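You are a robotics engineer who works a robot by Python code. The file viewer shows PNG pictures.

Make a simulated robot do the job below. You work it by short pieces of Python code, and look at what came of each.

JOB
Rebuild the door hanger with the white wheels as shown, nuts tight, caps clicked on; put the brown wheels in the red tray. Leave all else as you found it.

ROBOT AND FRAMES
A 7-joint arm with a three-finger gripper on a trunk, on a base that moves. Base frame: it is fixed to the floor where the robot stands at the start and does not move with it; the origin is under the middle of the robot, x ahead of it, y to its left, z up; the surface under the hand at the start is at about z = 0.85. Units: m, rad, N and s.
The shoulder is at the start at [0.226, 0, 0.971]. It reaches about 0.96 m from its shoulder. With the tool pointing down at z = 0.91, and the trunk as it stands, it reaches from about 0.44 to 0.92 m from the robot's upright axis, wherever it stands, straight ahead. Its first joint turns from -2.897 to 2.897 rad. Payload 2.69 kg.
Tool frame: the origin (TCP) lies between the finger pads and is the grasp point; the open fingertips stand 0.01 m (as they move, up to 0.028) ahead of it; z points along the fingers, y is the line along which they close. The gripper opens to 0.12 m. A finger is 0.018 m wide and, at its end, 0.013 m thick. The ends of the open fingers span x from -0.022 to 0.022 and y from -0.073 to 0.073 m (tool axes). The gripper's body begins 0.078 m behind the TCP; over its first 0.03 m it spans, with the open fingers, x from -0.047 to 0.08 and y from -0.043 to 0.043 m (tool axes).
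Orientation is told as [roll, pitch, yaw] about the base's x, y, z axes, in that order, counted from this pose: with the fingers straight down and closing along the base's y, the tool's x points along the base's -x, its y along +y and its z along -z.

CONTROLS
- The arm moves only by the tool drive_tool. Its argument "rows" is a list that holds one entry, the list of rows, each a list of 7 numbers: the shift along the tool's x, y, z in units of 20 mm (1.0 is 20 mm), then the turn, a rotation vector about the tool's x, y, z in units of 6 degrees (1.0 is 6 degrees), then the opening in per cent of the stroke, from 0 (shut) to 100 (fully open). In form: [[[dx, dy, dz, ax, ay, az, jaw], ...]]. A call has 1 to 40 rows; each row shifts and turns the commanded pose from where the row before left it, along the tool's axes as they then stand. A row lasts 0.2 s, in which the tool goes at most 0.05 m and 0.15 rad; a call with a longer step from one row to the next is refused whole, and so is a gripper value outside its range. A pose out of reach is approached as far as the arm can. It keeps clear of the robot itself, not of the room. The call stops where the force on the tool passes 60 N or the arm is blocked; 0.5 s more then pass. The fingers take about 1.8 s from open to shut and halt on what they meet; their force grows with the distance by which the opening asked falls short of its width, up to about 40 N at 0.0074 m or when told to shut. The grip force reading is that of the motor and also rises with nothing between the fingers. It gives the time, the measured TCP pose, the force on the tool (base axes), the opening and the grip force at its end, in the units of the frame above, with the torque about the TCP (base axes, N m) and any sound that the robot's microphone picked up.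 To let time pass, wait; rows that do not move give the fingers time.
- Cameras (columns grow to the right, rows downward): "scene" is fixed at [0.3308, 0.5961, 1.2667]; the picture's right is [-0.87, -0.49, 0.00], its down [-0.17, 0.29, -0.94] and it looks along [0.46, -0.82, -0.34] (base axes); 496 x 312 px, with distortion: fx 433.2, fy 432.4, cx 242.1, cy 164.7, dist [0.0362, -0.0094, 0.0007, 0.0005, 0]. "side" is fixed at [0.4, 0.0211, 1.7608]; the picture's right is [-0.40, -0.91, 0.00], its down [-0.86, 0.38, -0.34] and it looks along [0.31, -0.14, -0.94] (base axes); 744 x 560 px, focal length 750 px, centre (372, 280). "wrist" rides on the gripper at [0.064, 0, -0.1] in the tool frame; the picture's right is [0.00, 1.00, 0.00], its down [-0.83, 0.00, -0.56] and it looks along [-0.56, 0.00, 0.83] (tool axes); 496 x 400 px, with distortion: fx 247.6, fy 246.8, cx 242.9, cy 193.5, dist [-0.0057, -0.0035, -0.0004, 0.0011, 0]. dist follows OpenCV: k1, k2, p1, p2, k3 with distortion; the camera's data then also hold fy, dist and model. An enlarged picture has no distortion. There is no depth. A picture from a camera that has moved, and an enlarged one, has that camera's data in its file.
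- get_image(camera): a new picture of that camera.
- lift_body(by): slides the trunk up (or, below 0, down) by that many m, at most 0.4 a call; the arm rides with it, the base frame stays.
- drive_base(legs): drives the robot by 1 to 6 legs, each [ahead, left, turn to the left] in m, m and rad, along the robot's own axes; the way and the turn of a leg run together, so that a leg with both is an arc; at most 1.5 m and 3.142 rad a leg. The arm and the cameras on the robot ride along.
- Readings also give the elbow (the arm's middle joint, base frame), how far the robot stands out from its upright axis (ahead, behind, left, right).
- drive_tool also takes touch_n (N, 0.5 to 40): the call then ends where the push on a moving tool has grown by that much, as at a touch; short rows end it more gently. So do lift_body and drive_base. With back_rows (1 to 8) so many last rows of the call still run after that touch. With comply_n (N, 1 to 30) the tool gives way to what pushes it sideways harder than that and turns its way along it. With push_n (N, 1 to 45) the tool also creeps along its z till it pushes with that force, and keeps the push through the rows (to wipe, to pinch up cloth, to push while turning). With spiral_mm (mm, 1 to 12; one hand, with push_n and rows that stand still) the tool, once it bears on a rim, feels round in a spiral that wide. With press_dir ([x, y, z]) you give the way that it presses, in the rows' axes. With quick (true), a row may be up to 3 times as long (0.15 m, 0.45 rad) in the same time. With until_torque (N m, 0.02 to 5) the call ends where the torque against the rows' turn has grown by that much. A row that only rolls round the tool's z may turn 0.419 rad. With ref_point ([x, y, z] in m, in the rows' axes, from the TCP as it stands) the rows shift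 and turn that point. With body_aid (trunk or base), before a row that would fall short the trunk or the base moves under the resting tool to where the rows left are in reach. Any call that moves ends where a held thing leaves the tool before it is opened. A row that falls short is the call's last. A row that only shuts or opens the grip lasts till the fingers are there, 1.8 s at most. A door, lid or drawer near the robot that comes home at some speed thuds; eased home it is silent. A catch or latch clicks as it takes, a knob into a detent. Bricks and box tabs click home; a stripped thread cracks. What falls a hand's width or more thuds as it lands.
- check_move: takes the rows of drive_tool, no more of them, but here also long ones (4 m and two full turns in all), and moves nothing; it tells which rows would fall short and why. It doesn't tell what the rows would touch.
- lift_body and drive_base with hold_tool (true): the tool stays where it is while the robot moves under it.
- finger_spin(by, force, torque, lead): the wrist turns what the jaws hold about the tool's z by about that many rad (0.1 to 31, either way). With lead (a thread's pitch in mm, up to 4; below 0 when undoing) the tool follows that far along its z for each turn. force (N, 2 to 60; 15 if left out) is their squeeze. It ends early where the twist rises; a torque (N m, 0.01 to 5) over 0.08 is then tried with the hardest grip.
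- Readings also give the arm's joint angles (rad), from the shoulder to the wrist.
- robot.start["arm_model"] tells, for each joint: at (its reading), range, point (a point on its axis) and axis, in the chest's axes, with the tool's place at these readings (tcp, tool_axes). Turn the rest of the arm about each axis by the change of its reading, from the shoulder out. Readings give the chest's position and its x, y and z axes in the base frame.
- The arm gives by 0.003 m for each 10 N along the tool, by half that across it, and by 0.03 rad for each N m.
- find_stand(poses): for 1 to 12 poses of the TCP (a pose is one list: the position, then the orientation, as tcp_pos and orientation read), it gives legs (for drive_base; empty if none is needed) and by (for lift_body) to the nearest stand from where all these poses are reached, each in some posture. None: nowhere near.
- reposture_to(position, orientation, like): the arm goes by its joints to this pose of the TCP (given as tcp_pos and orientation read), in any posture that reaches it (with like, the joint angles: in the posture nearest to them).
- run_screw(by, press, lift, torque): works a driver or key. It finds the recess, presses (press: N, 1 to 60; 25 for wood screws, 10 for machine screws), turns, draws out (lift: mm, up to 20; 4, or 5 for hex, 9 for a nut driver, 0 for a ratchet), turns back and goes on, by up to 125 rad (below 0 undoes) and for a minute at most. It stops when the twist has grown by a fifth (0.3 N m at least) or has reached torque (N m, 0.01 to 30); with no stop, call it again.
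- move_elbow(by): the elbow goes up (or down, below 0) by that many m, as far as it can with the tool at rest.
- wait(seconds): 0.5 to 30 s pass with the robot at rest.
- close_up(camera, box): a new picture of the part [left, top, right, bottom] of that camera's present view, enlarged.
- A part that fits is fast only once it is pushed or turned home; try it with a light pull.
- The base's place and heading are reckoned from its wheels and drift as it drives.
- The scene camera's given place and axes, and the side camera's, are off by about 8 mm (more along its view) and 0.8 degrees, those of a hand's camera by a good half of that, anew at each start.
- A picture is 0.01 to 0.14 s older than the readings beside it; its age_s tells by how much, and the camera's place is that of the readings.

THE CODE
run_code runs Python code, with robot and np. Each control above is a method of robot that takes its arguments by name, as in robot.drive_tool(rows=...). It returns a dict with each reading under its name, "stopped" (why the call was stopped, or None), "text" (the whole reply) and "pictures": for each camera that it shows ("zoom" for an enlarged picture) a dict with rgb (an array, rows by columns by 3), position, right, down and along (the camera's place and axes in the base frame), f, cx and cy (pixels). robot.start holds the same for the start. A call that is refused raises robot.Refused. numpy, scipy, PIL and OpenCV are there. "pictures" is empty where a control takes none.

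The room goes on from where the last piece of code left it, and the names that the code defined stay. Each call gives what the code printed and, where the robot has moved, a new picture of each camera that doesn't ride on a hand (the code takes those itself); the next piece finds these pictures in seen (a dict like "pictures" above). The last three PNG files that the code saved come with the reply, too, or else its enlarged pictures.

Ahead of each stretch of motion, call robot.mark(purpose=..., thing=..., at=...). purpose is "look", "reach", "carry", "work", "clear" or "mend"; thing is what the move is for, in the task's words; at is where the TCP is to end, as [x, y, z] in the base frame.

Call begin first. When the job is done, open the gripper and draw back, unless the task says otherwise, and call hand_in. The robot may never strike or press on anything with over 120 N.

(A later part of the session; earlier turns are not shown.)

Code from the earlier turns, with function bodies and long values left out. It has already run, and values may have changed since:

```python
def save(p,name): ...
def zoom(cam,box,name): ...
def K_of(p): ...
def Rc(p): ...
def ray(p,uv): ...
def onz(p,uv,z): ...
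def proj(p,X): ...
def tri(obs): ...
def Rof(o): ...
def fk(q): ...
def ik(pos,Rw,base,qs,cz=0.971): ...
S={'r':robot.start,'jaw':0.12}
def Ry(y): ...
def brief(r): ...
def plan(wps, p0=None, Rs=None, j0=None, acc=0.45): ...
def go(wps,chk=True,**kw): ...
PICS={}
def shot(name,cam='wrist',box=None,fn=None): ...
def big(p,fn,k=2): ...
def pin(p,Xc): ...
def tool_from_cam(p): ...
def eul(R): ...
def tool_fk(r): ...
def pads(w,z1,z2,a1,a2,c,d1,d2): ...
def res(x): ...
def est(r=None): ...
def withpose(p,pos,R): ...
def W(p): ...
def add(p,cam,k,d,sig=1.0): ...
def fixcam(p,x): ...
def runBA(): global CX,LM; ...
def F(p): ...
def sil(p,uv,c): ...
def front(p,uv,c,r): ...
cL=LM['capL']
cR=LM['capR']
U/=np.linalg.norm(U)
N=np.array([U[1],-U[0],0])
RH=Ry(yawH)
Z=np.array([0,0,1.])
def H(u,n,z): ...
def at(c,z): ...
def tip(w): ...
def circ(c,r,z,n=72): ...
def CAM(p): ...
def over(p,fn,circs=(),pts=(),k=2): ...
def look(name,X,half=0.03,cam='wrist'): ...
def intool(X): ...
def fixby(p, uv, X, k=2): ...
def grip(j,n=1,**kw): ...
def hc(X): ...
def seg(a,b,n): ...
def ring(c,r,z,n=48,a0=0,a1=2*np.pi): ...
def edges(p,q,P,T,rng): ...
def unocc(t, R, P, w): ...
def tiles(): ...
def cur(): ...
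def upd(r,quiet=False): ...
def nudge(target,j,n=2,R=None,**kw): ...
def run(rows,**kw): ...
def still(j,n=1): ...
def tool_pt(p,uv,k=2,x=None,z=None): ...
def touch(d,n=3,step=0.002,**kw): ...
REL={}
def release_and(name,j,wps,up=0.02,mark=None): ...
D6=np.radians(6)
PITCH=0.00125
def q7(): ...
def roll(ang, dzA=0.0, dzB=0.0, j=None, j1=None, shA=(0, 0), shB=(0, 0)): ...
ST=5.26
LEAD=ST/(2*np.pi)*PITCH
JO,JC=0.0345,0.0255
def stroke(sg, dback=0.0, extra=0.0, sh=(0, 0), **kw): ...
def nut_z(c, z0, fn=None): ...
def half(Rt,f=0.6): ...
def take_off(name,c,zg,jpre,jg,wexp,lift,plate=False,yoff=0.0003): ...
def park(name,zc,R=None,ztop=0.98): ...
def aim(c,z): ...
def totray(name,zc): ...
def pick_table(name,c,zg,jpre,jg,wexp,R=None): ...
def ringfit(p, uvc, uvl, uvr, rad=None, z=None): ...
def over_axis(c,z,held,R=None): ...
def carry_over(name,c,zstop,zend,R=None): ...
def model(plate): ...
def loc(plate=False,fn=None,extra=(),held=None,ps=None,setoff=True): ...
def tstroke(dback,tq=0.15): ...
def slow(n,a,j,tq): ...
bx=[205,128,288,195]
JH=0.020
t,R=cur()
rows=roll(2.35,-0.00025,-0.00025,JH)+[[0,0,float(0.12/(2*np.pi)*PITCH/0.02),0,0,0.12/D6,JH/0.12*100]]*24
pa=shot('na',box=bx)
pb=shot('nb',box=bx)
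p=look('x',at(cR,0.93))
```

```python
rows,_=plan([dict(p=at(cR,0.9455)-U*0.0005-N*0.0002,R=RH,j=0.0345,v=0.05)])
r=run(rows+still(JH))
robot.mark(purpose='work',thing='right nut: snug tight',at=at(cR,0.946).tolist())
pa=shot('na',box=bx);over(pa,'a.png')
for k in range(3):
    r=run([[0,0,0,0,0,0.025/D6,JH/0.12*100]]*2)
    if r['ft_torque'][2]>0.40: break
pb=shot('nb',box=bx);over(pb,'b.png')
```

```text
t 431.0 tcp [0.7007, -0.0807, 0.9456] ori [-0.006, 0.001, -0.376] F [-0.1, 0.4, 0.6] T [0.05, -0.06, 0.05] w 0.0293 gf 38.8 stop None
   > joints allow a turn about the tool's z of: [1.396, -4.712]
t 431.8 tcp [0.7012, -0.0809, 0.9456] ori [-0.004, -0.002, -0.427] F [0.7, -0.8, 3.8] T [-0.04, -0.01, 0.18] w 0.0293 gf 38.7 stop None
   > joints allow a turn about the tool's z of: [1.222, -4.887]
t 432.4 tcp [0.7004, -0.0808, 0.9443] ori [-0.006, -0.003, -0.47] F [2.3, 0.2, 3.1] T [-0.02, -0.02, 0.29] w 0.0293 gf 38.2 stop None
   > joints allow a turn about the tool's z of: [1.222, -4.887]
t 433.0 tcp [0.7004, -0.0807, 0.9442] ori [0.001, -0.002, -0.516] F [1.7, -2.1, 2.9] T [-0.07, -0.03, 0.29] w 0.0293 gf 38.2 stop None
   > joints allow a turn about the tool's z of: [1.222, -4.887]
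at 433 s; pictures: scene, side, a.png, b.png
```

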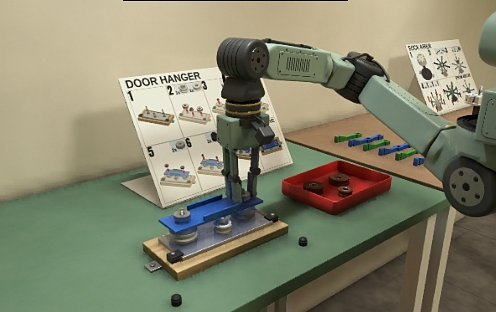

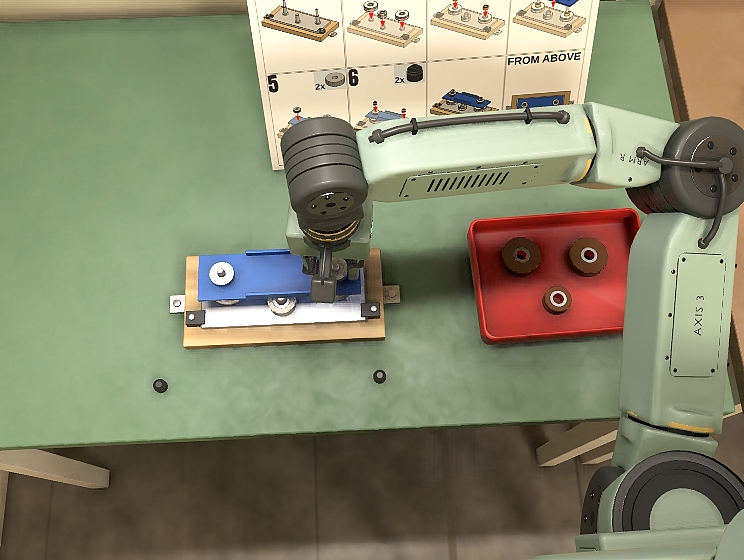

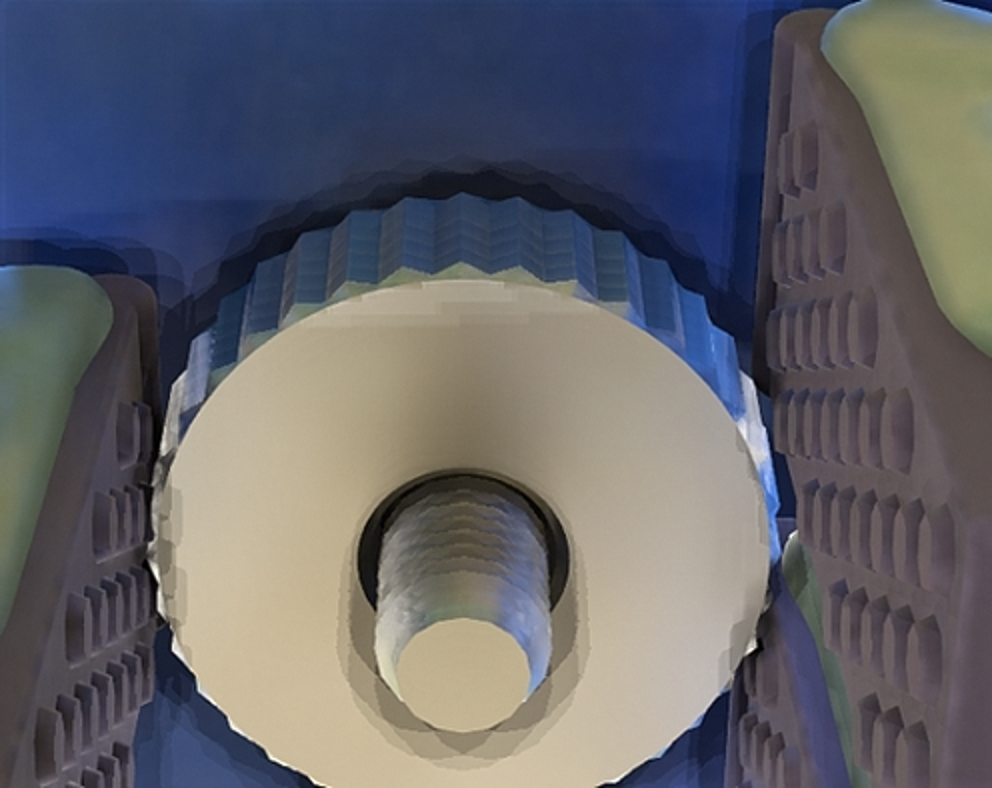

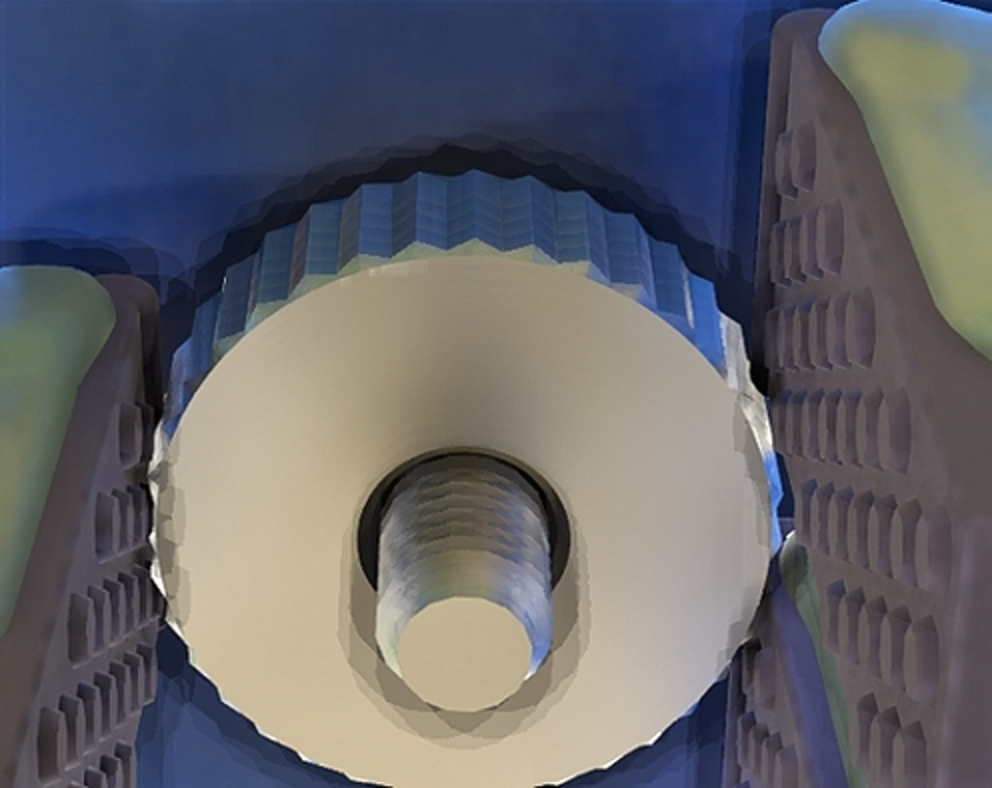

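```python
c=REL['capR'][0]
r=release_and('right nut',0.033,lambda t:[dict(p=at(t,0.98),b=0.01),dict(p=at(c,0.97),R=RH,j=0.03,b=0.05),dict(p=at(c,0.908),v=0.15)],mark=dict(purpose='reach',thing='right cap',at=at(c,0.880).tolist()))
p=look('x',at(c,0.864),half=0.025);over(p,'a.png',[(c,0.0039,0.864),(c,0.00775,0.8588)]);print(intool(c))
```

```text
t 433.7 tcp [0.7009, -0.0802, 0.9445] ori [-0.002, -0.002, -0.526] F [-0.3, -0.3, -0.1] T [0.01, 0.01, 0.01] w 0.0328 gf 0.0 stop None
   > mean force: [0.7, -0.79, 1.64]
   > joints allow a turn about the tool's z of: [1.222, -4.887]
t 435.7 tcp [0.5731, -0.081, 0.9087] ori [0.002, 0.0, -0.383] F [0.5, 0.6, 0.4] T [0.03, -0.05, -0.02] w 0.03 gf 0.1 stop None
   > joints allow a turn about the tool's z of: [1.047, -5.236]
[-0.0005 -0.0004  0.0308]
at 436 s; pictures: scene, side, a.png
```

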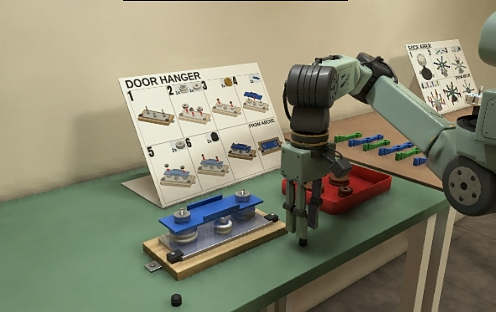

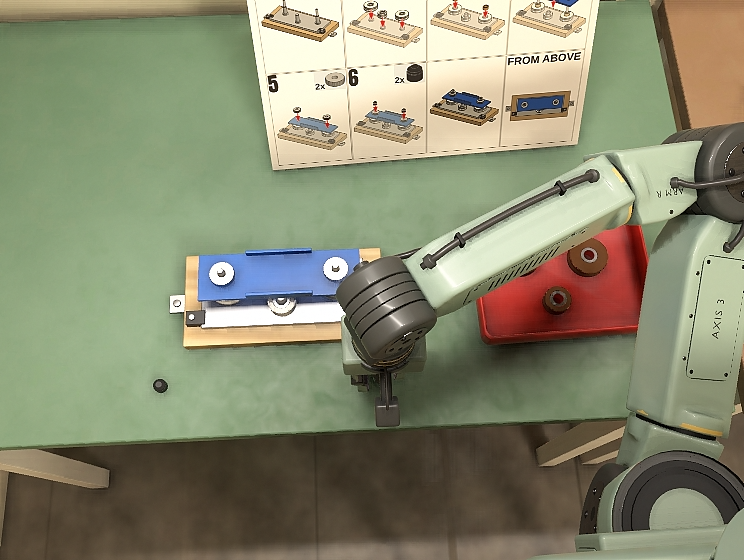

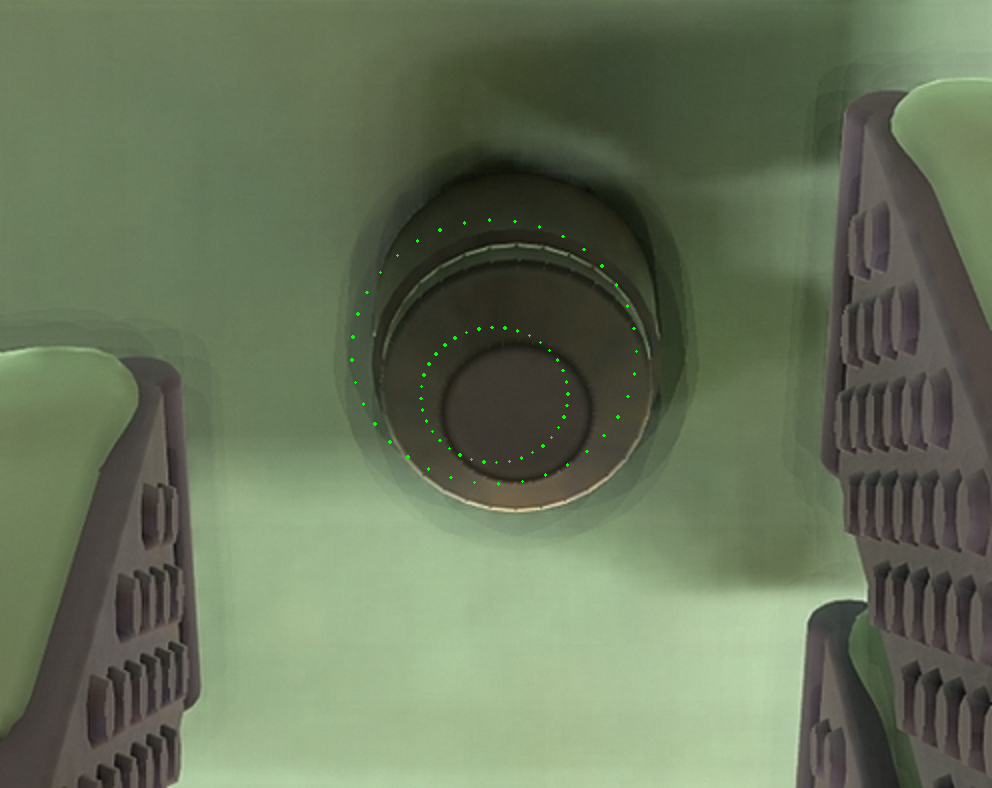

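```python
c=onz(W(PICS['x']),(258.5,206.5),0.864)-U*0.0005+N*0.0006
ok=pick_table('right cap',c,0.8795,0.023,0.005,0.015);print(ok);assert ok
zg=S['r']['tcp_pos'][2]
p=look('capheld',at(c,0.862),half=0.025);over(p,'c.png')
r=carry_over('right cap onto its stud',cR,0.973,0.958)
loc(True,held=(0.010,0.025),extra=[ring(cL,0.0141,0.9266,30)])
t,R=cur();held=np.array([0,0.0005,zg+0.0005-0.864]);hw=t+R@held;print('stud in tool',intool(at(cR,0.9367)),held)
p=look('x',at(cR,0.945),half=0.025);over(p,'a.png',[(hw,0.0039,hw[2]),(cR,0.0141,0.9266),(cR,0.0049,0.9266)])
p=look('xs',at(cR,0.94),cam='scene');over(p,'b.png',[(cR,0.00775,hw[2]-0.0141)])
```

```text
t 437.6 tcp [0.5746, -0.0826, 0.8806] ori [0.001, 0.001, -0.377] F [0.0, 0.3, -0.5] T [0.04, 0.0, 0.0] w 0.0156 gf 35.0 stop None
   > joints allow a turn about the tool's z of: [1.047, -5.061]
True
t 439.8 tcp [0.6997, -0.0776, 0.9707] ori [-0.001, 0.001, -0.377] F [0.7, 0.3, 0.2] T [-0.02, 0.02, -0.04] w 0.0156 gf 33.8 stop None
   > joints allow a turn about the tool's z of: [1.396, -4.712]
loc d(u,n,z)mm [ 0.07  0.84 -0.23] rot [-0.0011  0.0001  0.0006] n 263 inl 190
  tcp(u,n,z) [-0.065  -0.0023  0.9701] ori [-0.0018  0.0012  0.0019]
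stud in tool [-0.0023 -0.0018  0.0334] [0.     0.0005 0.0171]
at 440 s; pictures: scene, side, c.png, a.png, b.png
```

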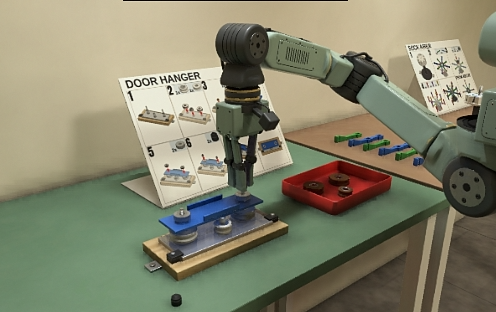

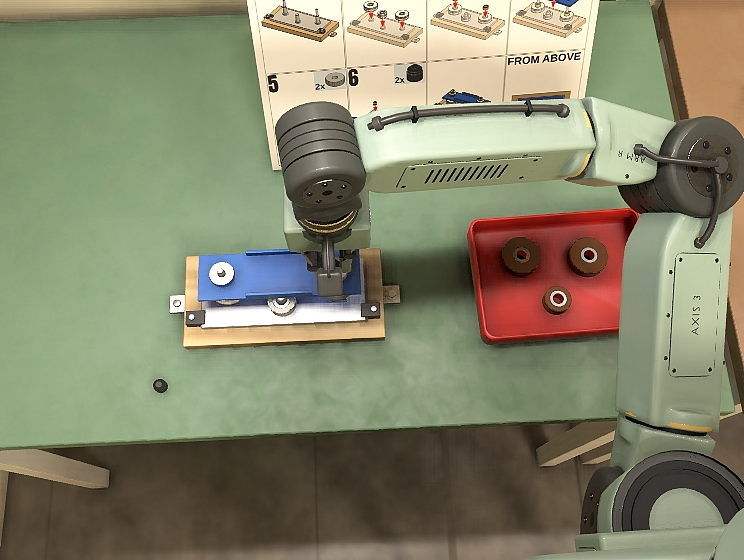

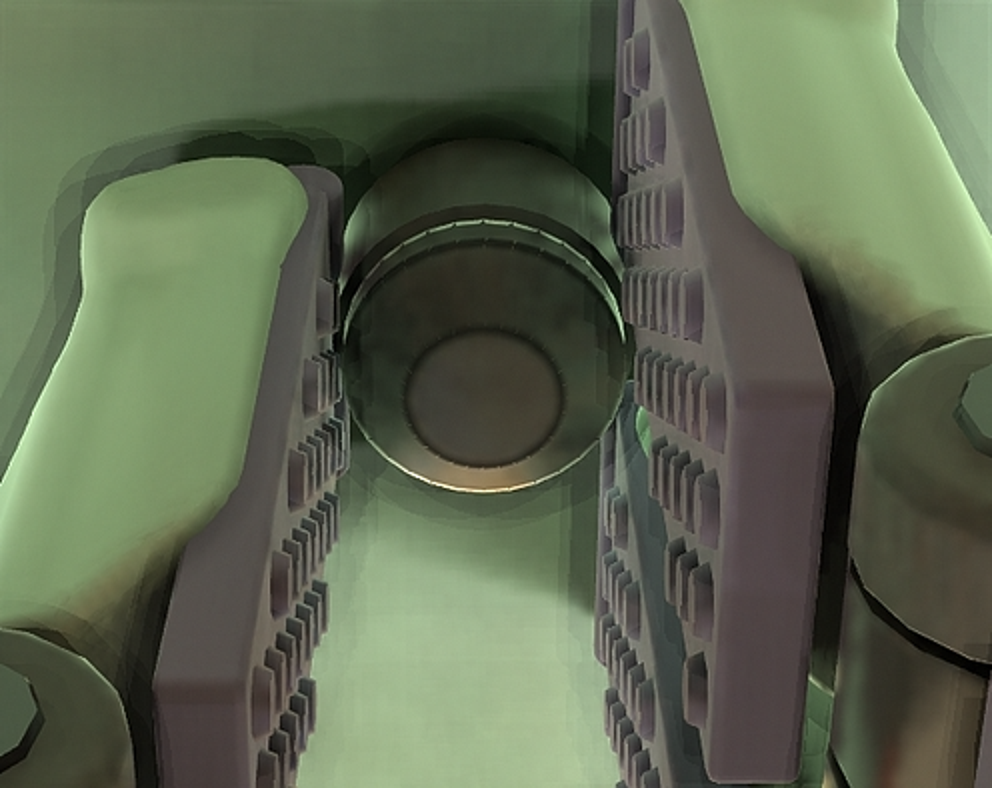

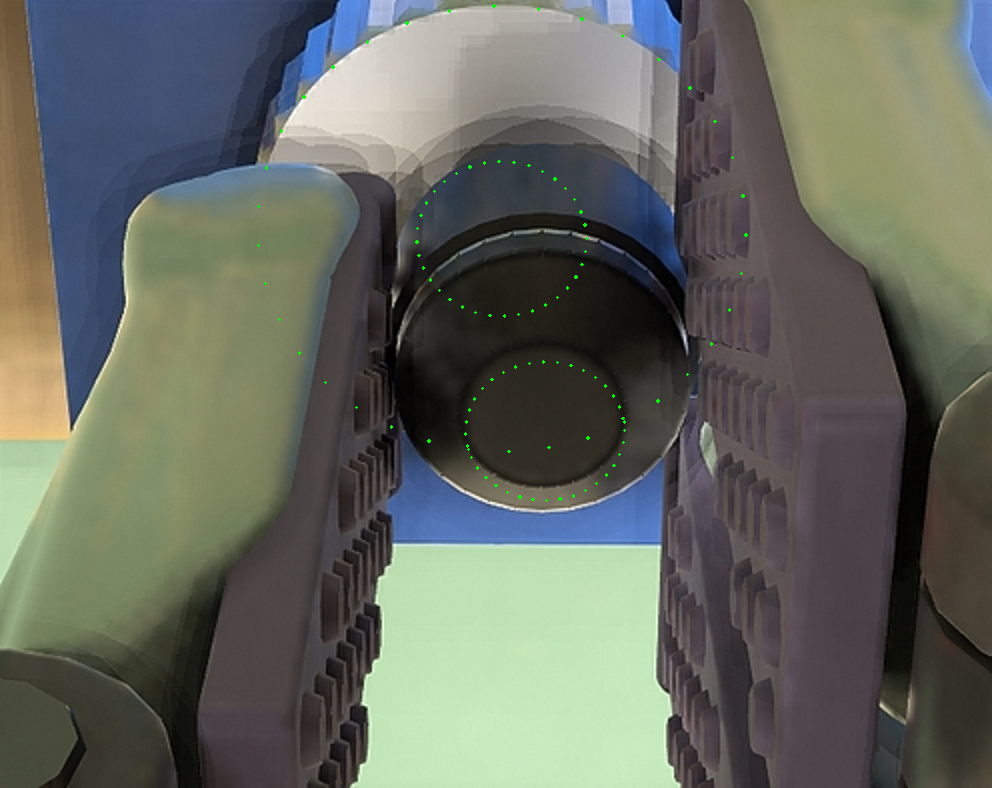

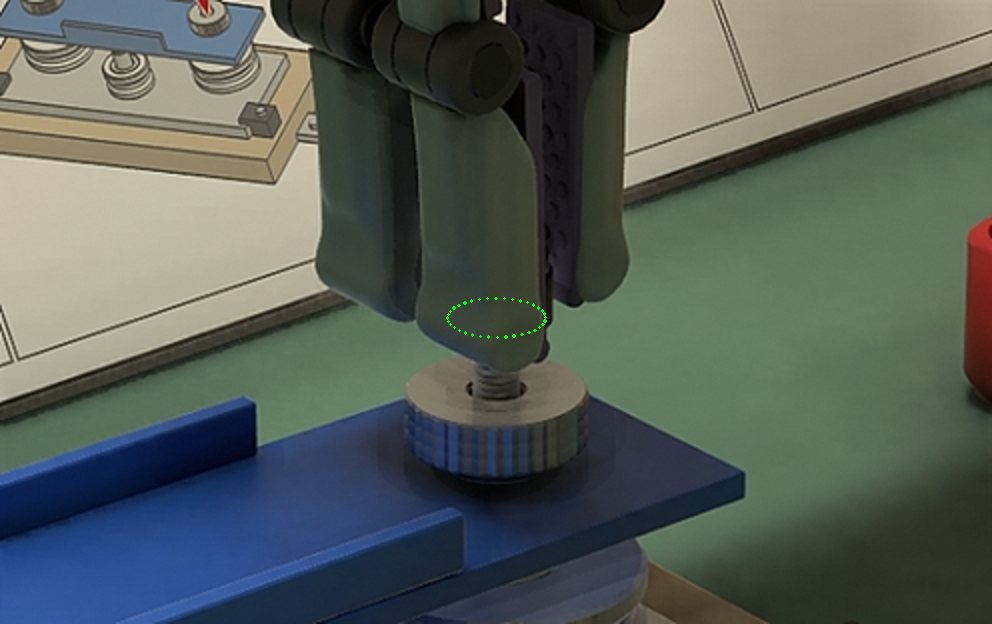

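```python
held=np.array([0.0015,0.0004,0.016])
t,R=cur()
r=go([dict(p=t+N*0.0036-U*0.0021-Z*0.0005,v=0.02)])
loc(True,held=(0.010,0.025),extra=[ring(cL,0.0141,0.9266,30)])
t,R=cur();hw=t+R@held;print('stud in tool',intool(at(cR,0.9367)),held)
p=look('x',at(cR,0.945),half=0.025);over(p,'a.png',[(hw,0.0039,hw[2]),(cR,0.0141,0.9266),(cR,0.0049,0.9266)])
p=look('xs',at(cR,0.94),cam='scene');over(p,'b.png',[(cR,0.00775,hw[2]-0.0141)])
```

```text
t 440.7 tcp [0.7037, -0.0823, 0.9701] ori [-0.001, 0.001, -0.377] F [-0.2, 0.4, -0.2] T [0.01, -0.01, 0.01] w 0.0156 gf 34.0 stop None
   > joints allow a turn about the tool's z of: [1.396, -4.712]
loc d(u,n,z)mm [0.68 0.08 0.71] rot [-0.0014 -0.0003  0.0012] n 242 inl 166
  tcp(u,n,z) [-0.0673  0.0018  0.971 ] ori [-0.0023  0.0012  0.0024]
stud in tool [0.0017 0.0005 0.0343] [0.0015 0.0004 0.016 ]
at 441 s; pictures: scene, side, a.png, b.png
```

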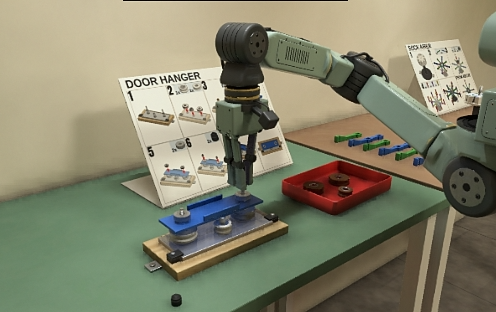

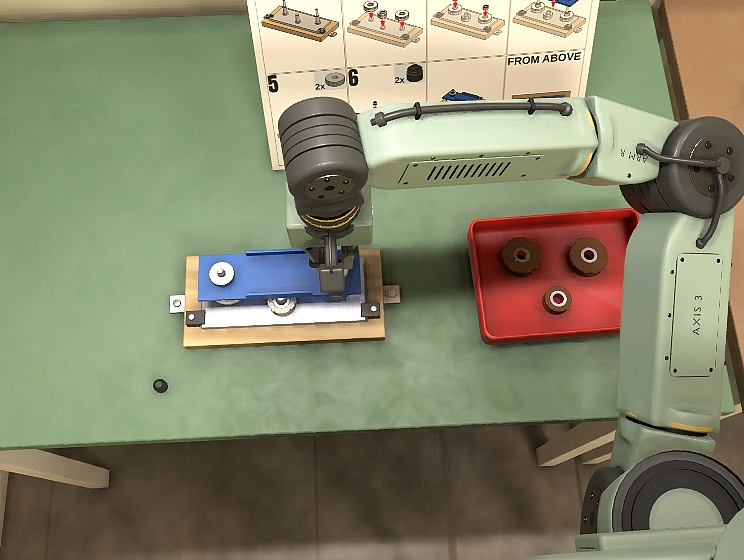

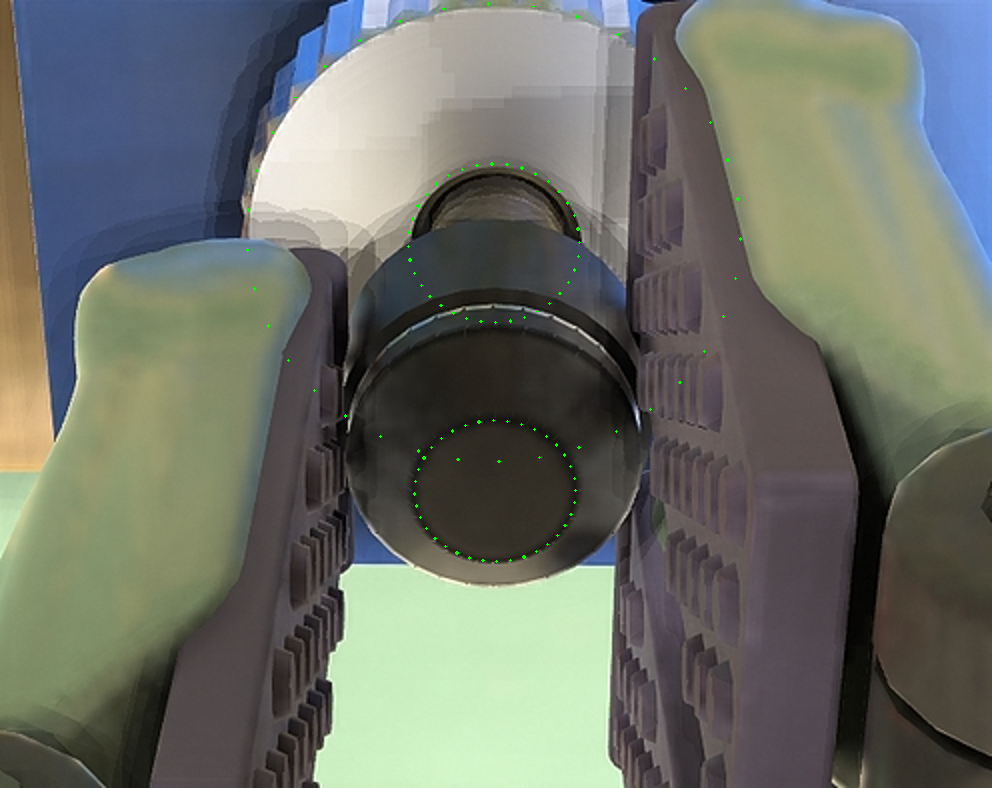

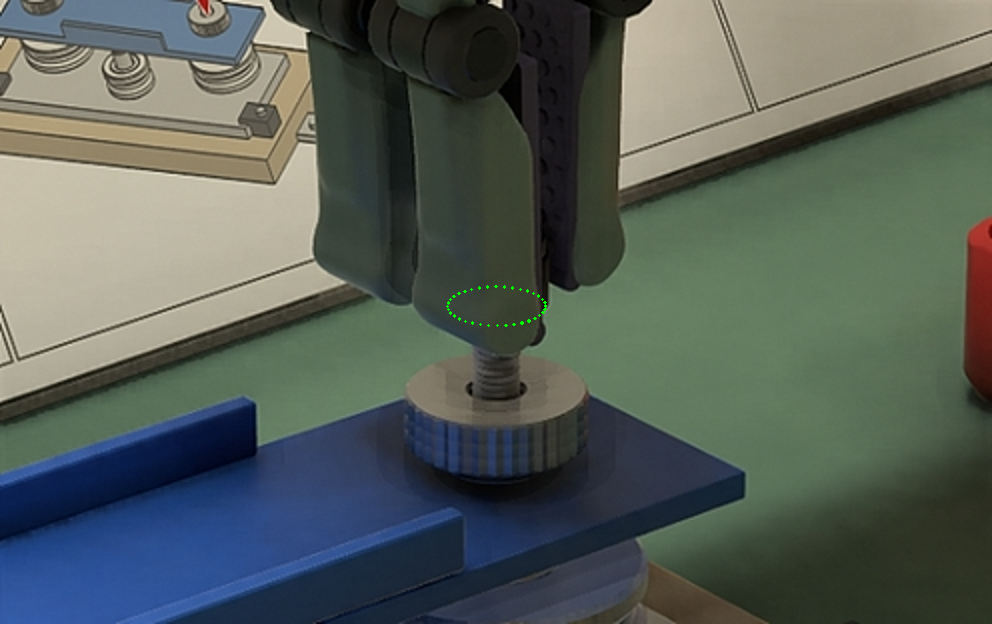

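```python
robot.mark(purpose='work',thing='right cap: press on till it clicks',at=at(cR,0.958).tolist())
t,R=cur();d=N*0.0002
r=go([dict(p=t+d-Z*0.020,v=0.01)],touch_n=16)
loc(True,held=(0.010,0.025));p=look('x',at(cR,0.935));over(p,'a.png',[(cR,0.0039,0.9418),(cR,0.0141,0.9266)])
p=look('xs',at(cR,0.935),cam='scene');over(p,'b.png',[(cR,0.00775,0.9277)])
```

```text
t 443.1 tcp [0.7037, -0.0823, 0.9564] ori [0.004, -0.002, -0.378] F [5.0, 2.4, 12.7] T [0.02, -0.09, -0.03] w 0.0156 gf 34.5 stop None
   > joints allow a turn about the tool's z of: [1.396, -4.712]
   > heard: snap
loc d(u,n,z)mm [ 0.17  0.5  -1.09] rot [-0.0008  0.      0.0002] n 166 inl 141
  tcp(u,n,z) [-0.0679  0.0025  0.9556] ori [ 0.0034 -0.0023  0.0001]
at 443 s; pictures: scene, side, a.png, b.png
```

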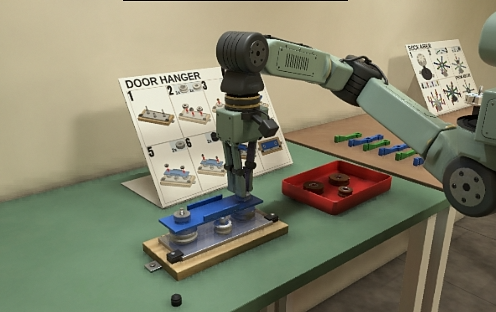

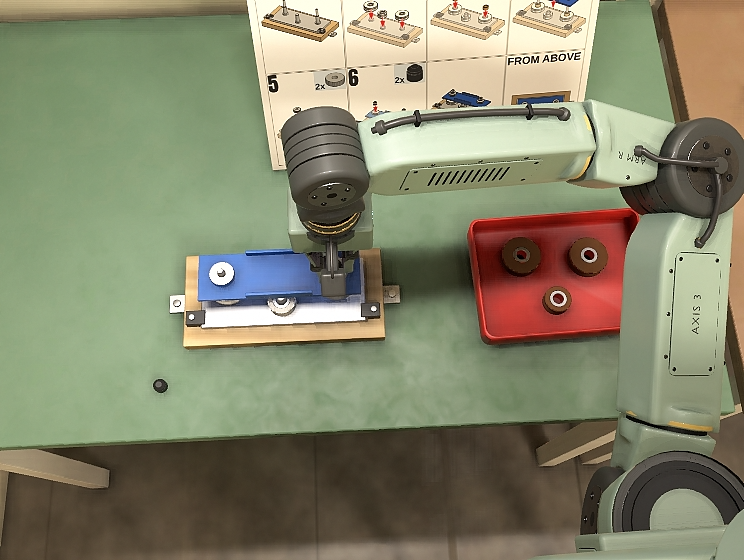

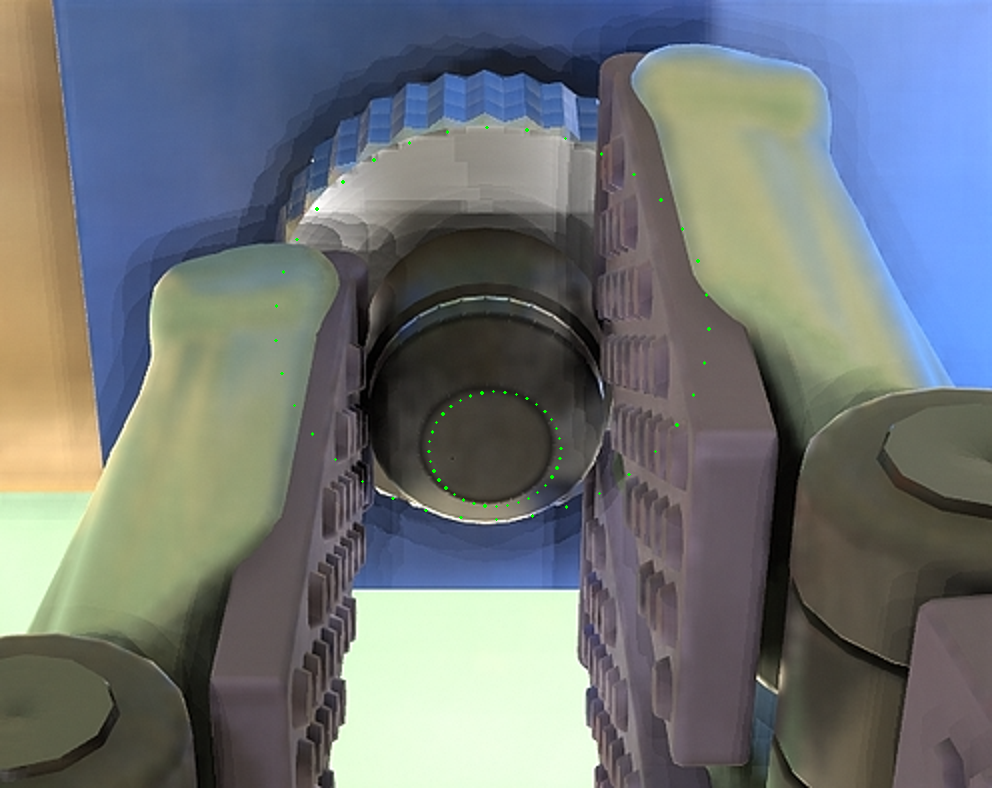

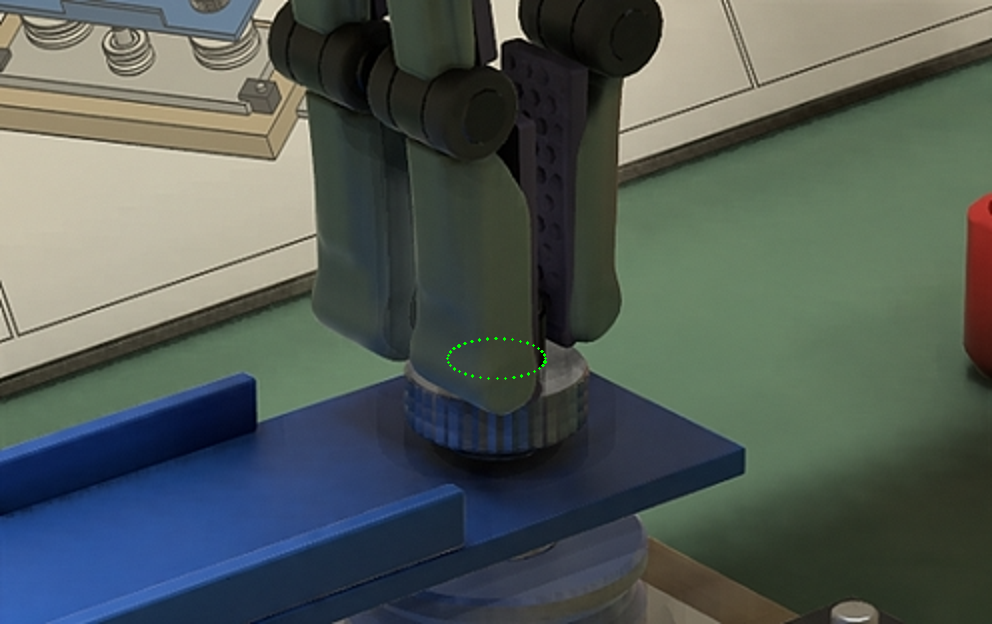

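```python
print({k:(v if k!='r' else '...') for k,v in S.items()}.keys()); print(REL['capL']); print(cur())
```

```text
dict_keys(['r', 'jaw', 'chk', 'off', 'roff'])
(array([0.674 , 0.168 , 0.8792]), array([[-0.9271,  0.3748, -0.003 ],
       [ 0.3748,  0.9271, -0.0001],
       [ 0.0027, -0.0012, -1.    ]]))
(array([ 0.7042, -0.0822,  0.9556]), array([[-0.9289,  0.3702,  0.0034],
       [ 0.3702,  0.9289,  0.0023],
       [-0.0023,  0.0034, -1.    ]]))
at 443 s; pictures: none, as the robot has not moved
```

```python
robot.mark(purpose='work',thing='right cap (light pull check)',at=[0.704,-0.082,0.9570])
j=0.005/0.12*100
r=run([[0,0,-0.0016/0.02,0,0,0,j]]*3+still(0.005,2))
print(r['text'])
```

```text
t 444.2 tcp [0.7037, -0.0823, 0.9564] ori [0.002, 0.0, -0.378] F [3.1, 0.5, 0.1] T [0.05, -0.11, 0.0] w 0.0156 gf 34.2 stop None
   > mean force: [3.3, 1.42, 0.23]
   > joints allow a turn about the tool's z of: [1.396, -4.712]
time_s: 444.2
tcp_pos: [0.7037, -0.0823, 0.9564]
orientation: [0.002, 0.0, -0.378]
contact_force: [3.1, 0.5, 0.1]
mean force: [3.3, 1.42, 0.23]
ft_torque: [0.05, -0.11, 0.0]
width: 0.0156
gripper_force: 34.2
joint angles: [0.253, 1.911, -1.232, 1.852, 2.0, -1.778, 1.721]
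elbow: [0.593, -0.4186, 1.1013]
joints allow a turn about the tool's z of: [1.396, -4.712]
trunk travel left (down, up): [-0.548, 0.065]
robot x, y, heading: [0.0888, -0.1692, -0.355]
stands out: [0.633, 0.306, 0.341, 0.306]
chest position: [0.2059, -0.2133, 0.9714]
chest axes: [[0.9355, -0.3533, -0.0002], [0.3533, 0.9355, -0.0002], [0.0002, 0.0001, 1.0]]
at 444 s; pictures: scene, side
```

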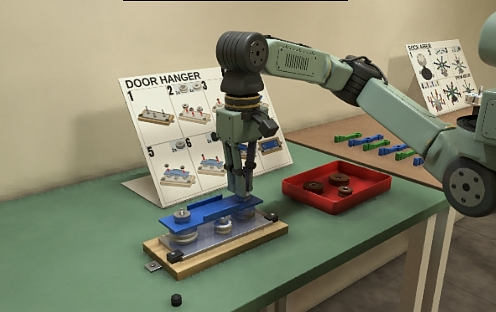

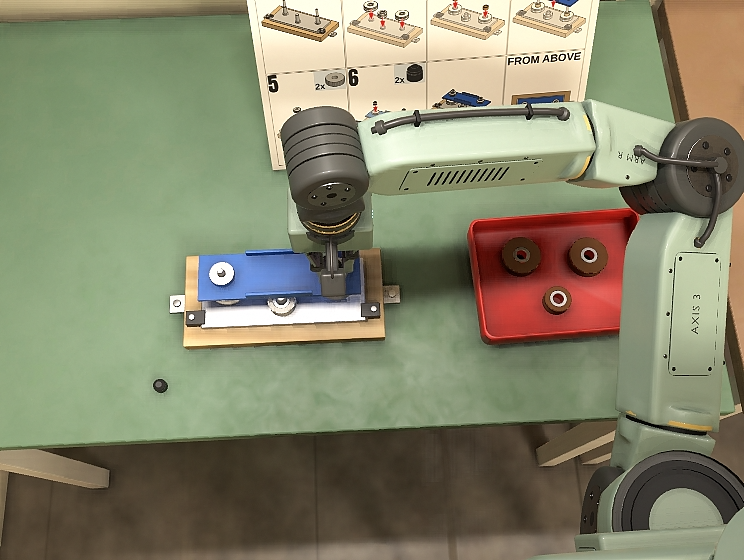

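```python
r=run([[0,0,-0.0008/0.02,0,0,0,j]]+still(0.005,2))
```

```text
t 444.9 tcp [0.7037, -0.0823, 0.9564] ori [0.002, 0.0, -0.378] F [3.4, 1.5, -0.2] T [0.01, -0.11, -0.05] w 0.0156 gf 34.4 stop None
   > mean force: [3.11, 1.15, 0.58]
   > joints allow a turn about the tool's z of: [1.396, -4.712]
at 445 s; pictures: scene, side
```

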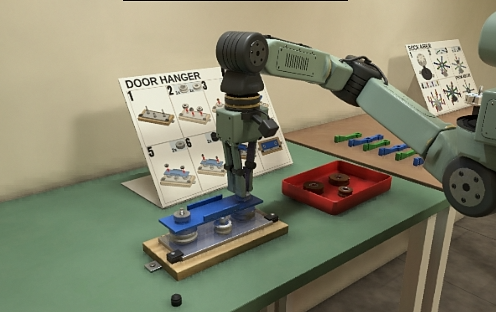

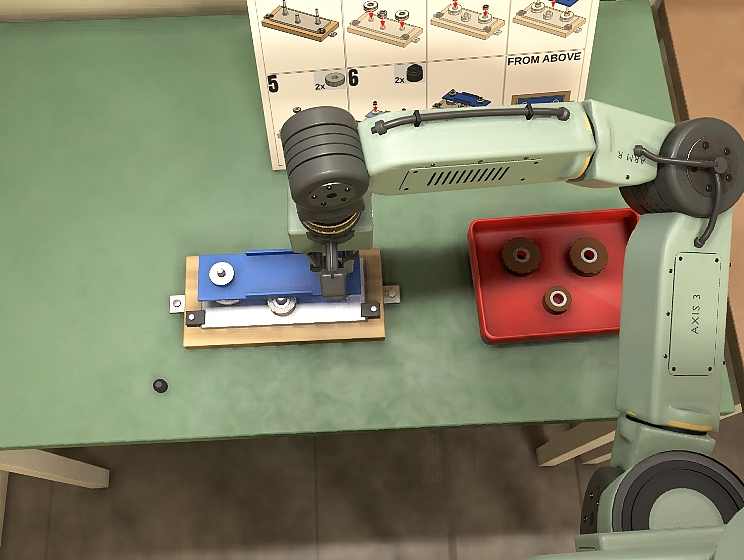

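```python
r=run([[0,0,-0.0008/0.02,0,0,0,j]]*2+still(0.005,2),touch_n=3)
```

```text
t 446.1 tcp [0.7038, -0.0822, 0.9564] ori [0.0, 0.002, -0.379] F [1.0, -0.3, -0.3] T [0.0, -0.04, -0.03] w 0.0156 gf 34.8 stop stopped in row 3: the force on the tool changed by as much as was asked; the commanded pose now lies on the row's line, as far along as the tool got
   > joints allow a turn about the tool's z of: [1.396, -4.712]
   > stopped in row 3: the force on the tool changed by as much as was asked; the commanded pose now lies on the row's line, as far along as the tool got
at 446 s; pictures: scene, side
```

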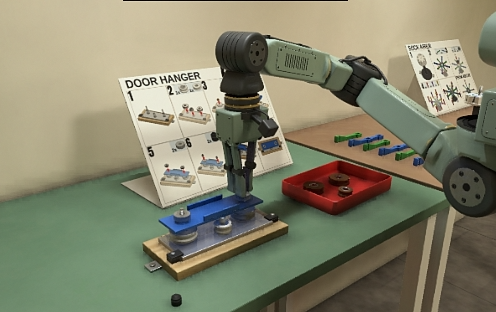

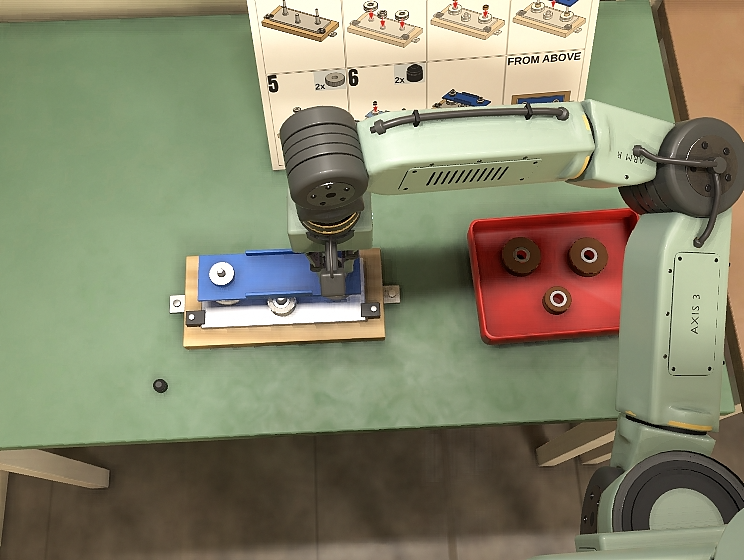

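```python
c=REL['capL'][0]
r=release_and('right cap',0.025,lambda t:[dict(p=at(t,0.987),b=0.01),dict(p=at(c,0.980),R=RH,j=0.03,b=0.05),dict(p=at(c,0.908),v=0.15)],mark=dict(purpose='reach',thing='left cap',at=at(c,0.880).tolist()))
p=look('x',at(c,0.864),half=0.025);over(p,'a.png',[(c,0.0039,0.864)])
p=look('y',at(cR,0.935),half=0.03,cam='scene');over(p,'b.png',[(cR,0.0039,0.9418),(cR,0.00775,0.9277)])
```

```text
t 446.6 tcp [0.7037, -0.0822, 0.9565] ori [0.0, 0.002, -0.377] F [0.4, -0.4, 0.1] T [-0.01, 0.01, 0.02] w 0.0251 gf 0.0 stop None
   > mean force: [0.54, 0.09, -0.05]
   > joints allow a turn about the tool's z of: [1.396, -4.712]
t 449.2 tcp [0.6742, 0.1704, 0.9085] ori [0.001, -0.002, -0.379] F [-0.2, 1.4, -0.1] T [-0.01, 0.01, -0.02] w 0.0292 gf 0.1 stop None
   > joints allow a turn about the tool's z of: [1.047, -4.887]
at 449 s; pictures: scene, side, a.png, b.png
```

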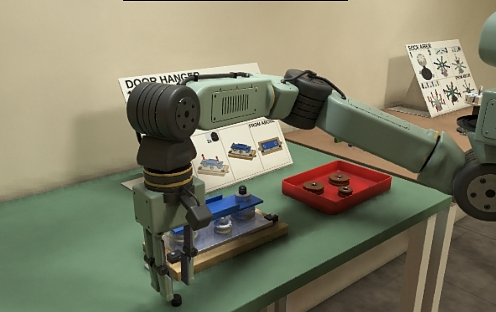

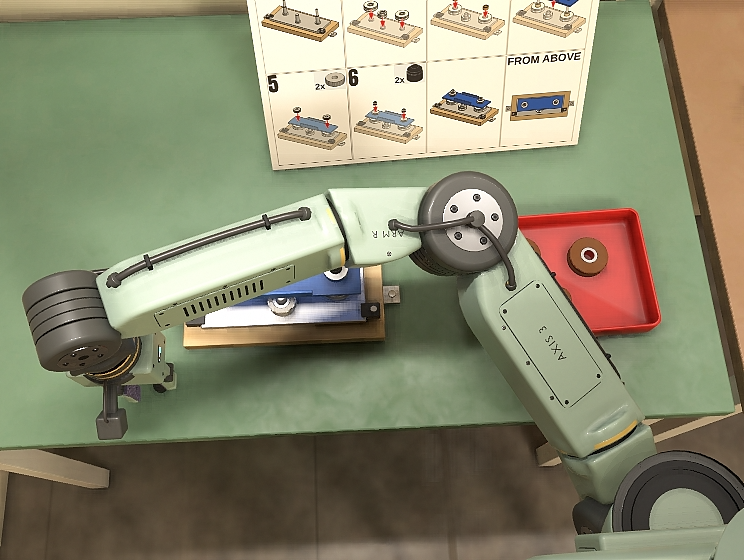

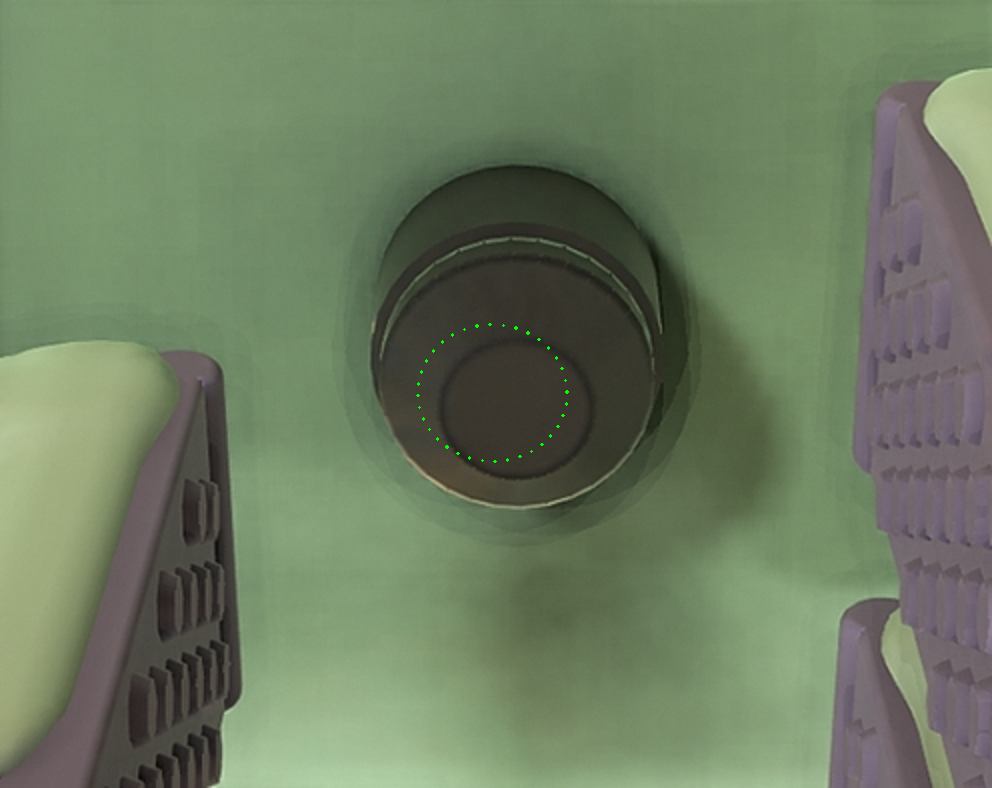

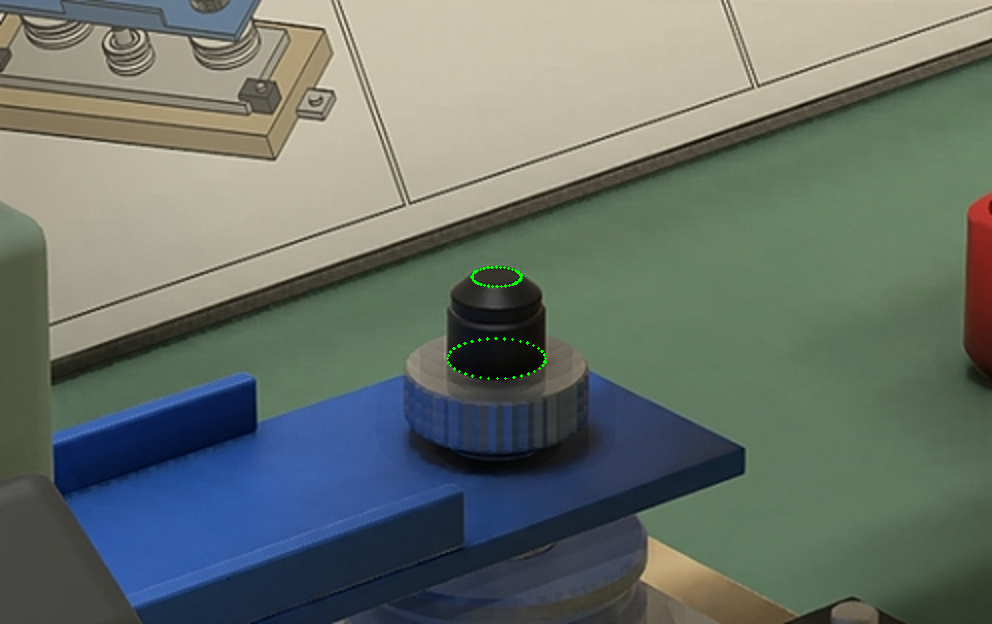

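```python
c=onz(W(PICS['x']),(517/2,408/2),0.864)-U*0.0005
print(c)
ok=pick_table('left cap',c,0.8795,0.023,0.005,0.015);print(ok)
t,R=cur()
p=look('x',tool_pt([0,0,0.016]) if False else t+R@np.array([0,0,0.016]),half=0.02);over(p,'a.png',[(t+R@np.array([0,0.0004,0.016]),0.0039,(t+R@np.array([0,0,0.016]))[2])])
```

```text
[0.6751 0.1684 0.864 ]
t 451.1 tcp [0.6747, 0.1668, 0.8789] ori [0.001, -0.002, -0.379] F [0.3, 0.4, 0.1] T [0.01, -0.04, 0.0] w 0.0149 gf 35.0 stop None
   > joints allow a turn about the tool's z of: [1.047, -4.887]
True
at 451 s; pictures: scene, side, a.png
```

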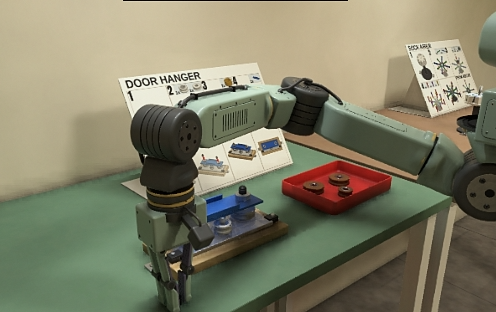

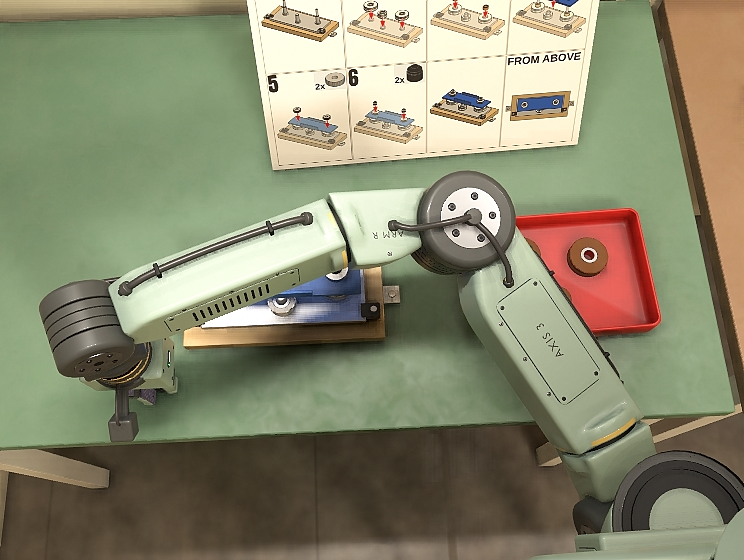

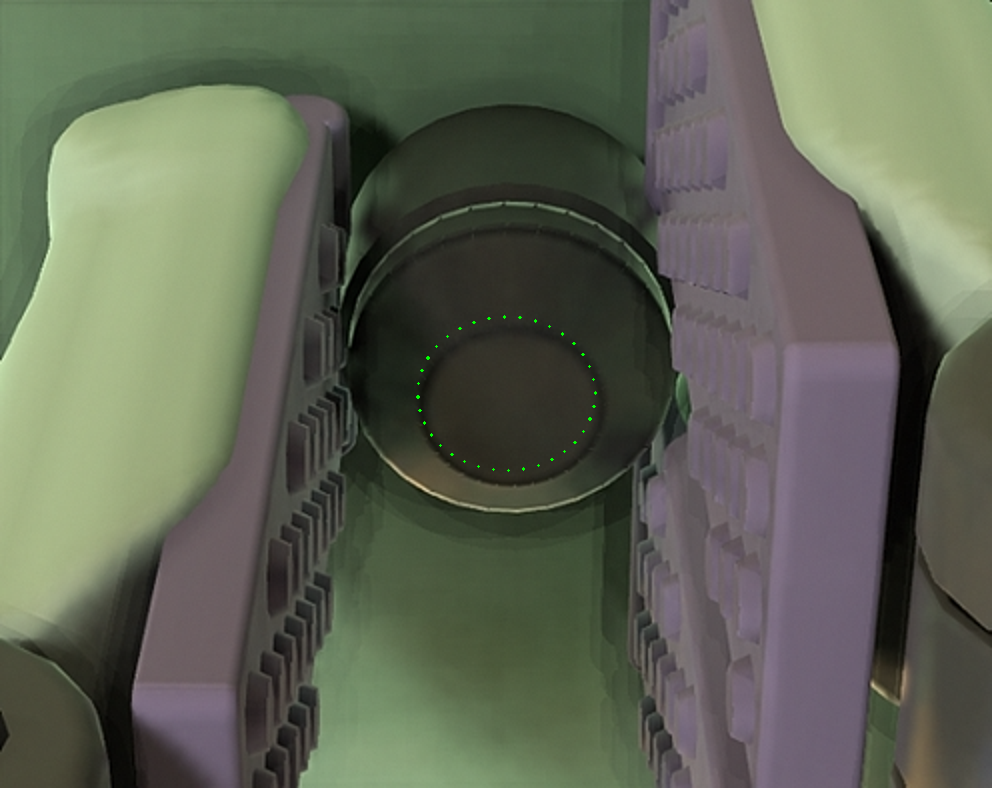

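```python
t,R=cur()
for dz in (0.015,0.0155,0.016):
    q=W(PICS['x']);tt,RR=est()
    X=onz(q,(513/2,408/2),tt[2]-dz);print(dz,(RR.T@(X-tt)*1000).round(2))
r=carry_over('left cap onto its stud',cL,0.974,0.958)
loc(True,held=(0.010,0.025));print(intool(at(cL,0.9367))*1000)
t,R=cur()
p=look('x',at(cL,0.935),half=0.03);over(p,'a.png',[(cL,0.015,0.9266),(cL,0.004,0.9367)])
p=look('y',at(cL,0.94),half=0.03,cam='scene');over(p,'b.png',[(cL,0.004,0.9367)])
```

```text
0.015 [-0.08  0.67 15.  ]
0.0155 [-0.37  0.68 15.5 ]
0.016 [-0.66  0.69 16.  ]
t 453.5 tcp [0.7523, 0.0449, 0.973] ori [0.001, -0.002, -0.379] F [0.0, 0.5, -0.4] T [0.01, 0.01, -0.02] w 0.0149 gf 34.4 stop None
   > joints allow a turn about the tool's z of: [1.396, -4.712]
loc d(u,n,z)mm [-1.59  1.29 -0.14] rot [-0.0004  0.0001  0.0005] n 151 inl 129
  tcp(u,n,z) [0.0655 0.0013 0.9733] ori [ 0.001  -0.0019  0.0016]
[ 1.4071  1.4006 36.572 ]
at 454 s; pictures: scene, side, a.png, b.png
```

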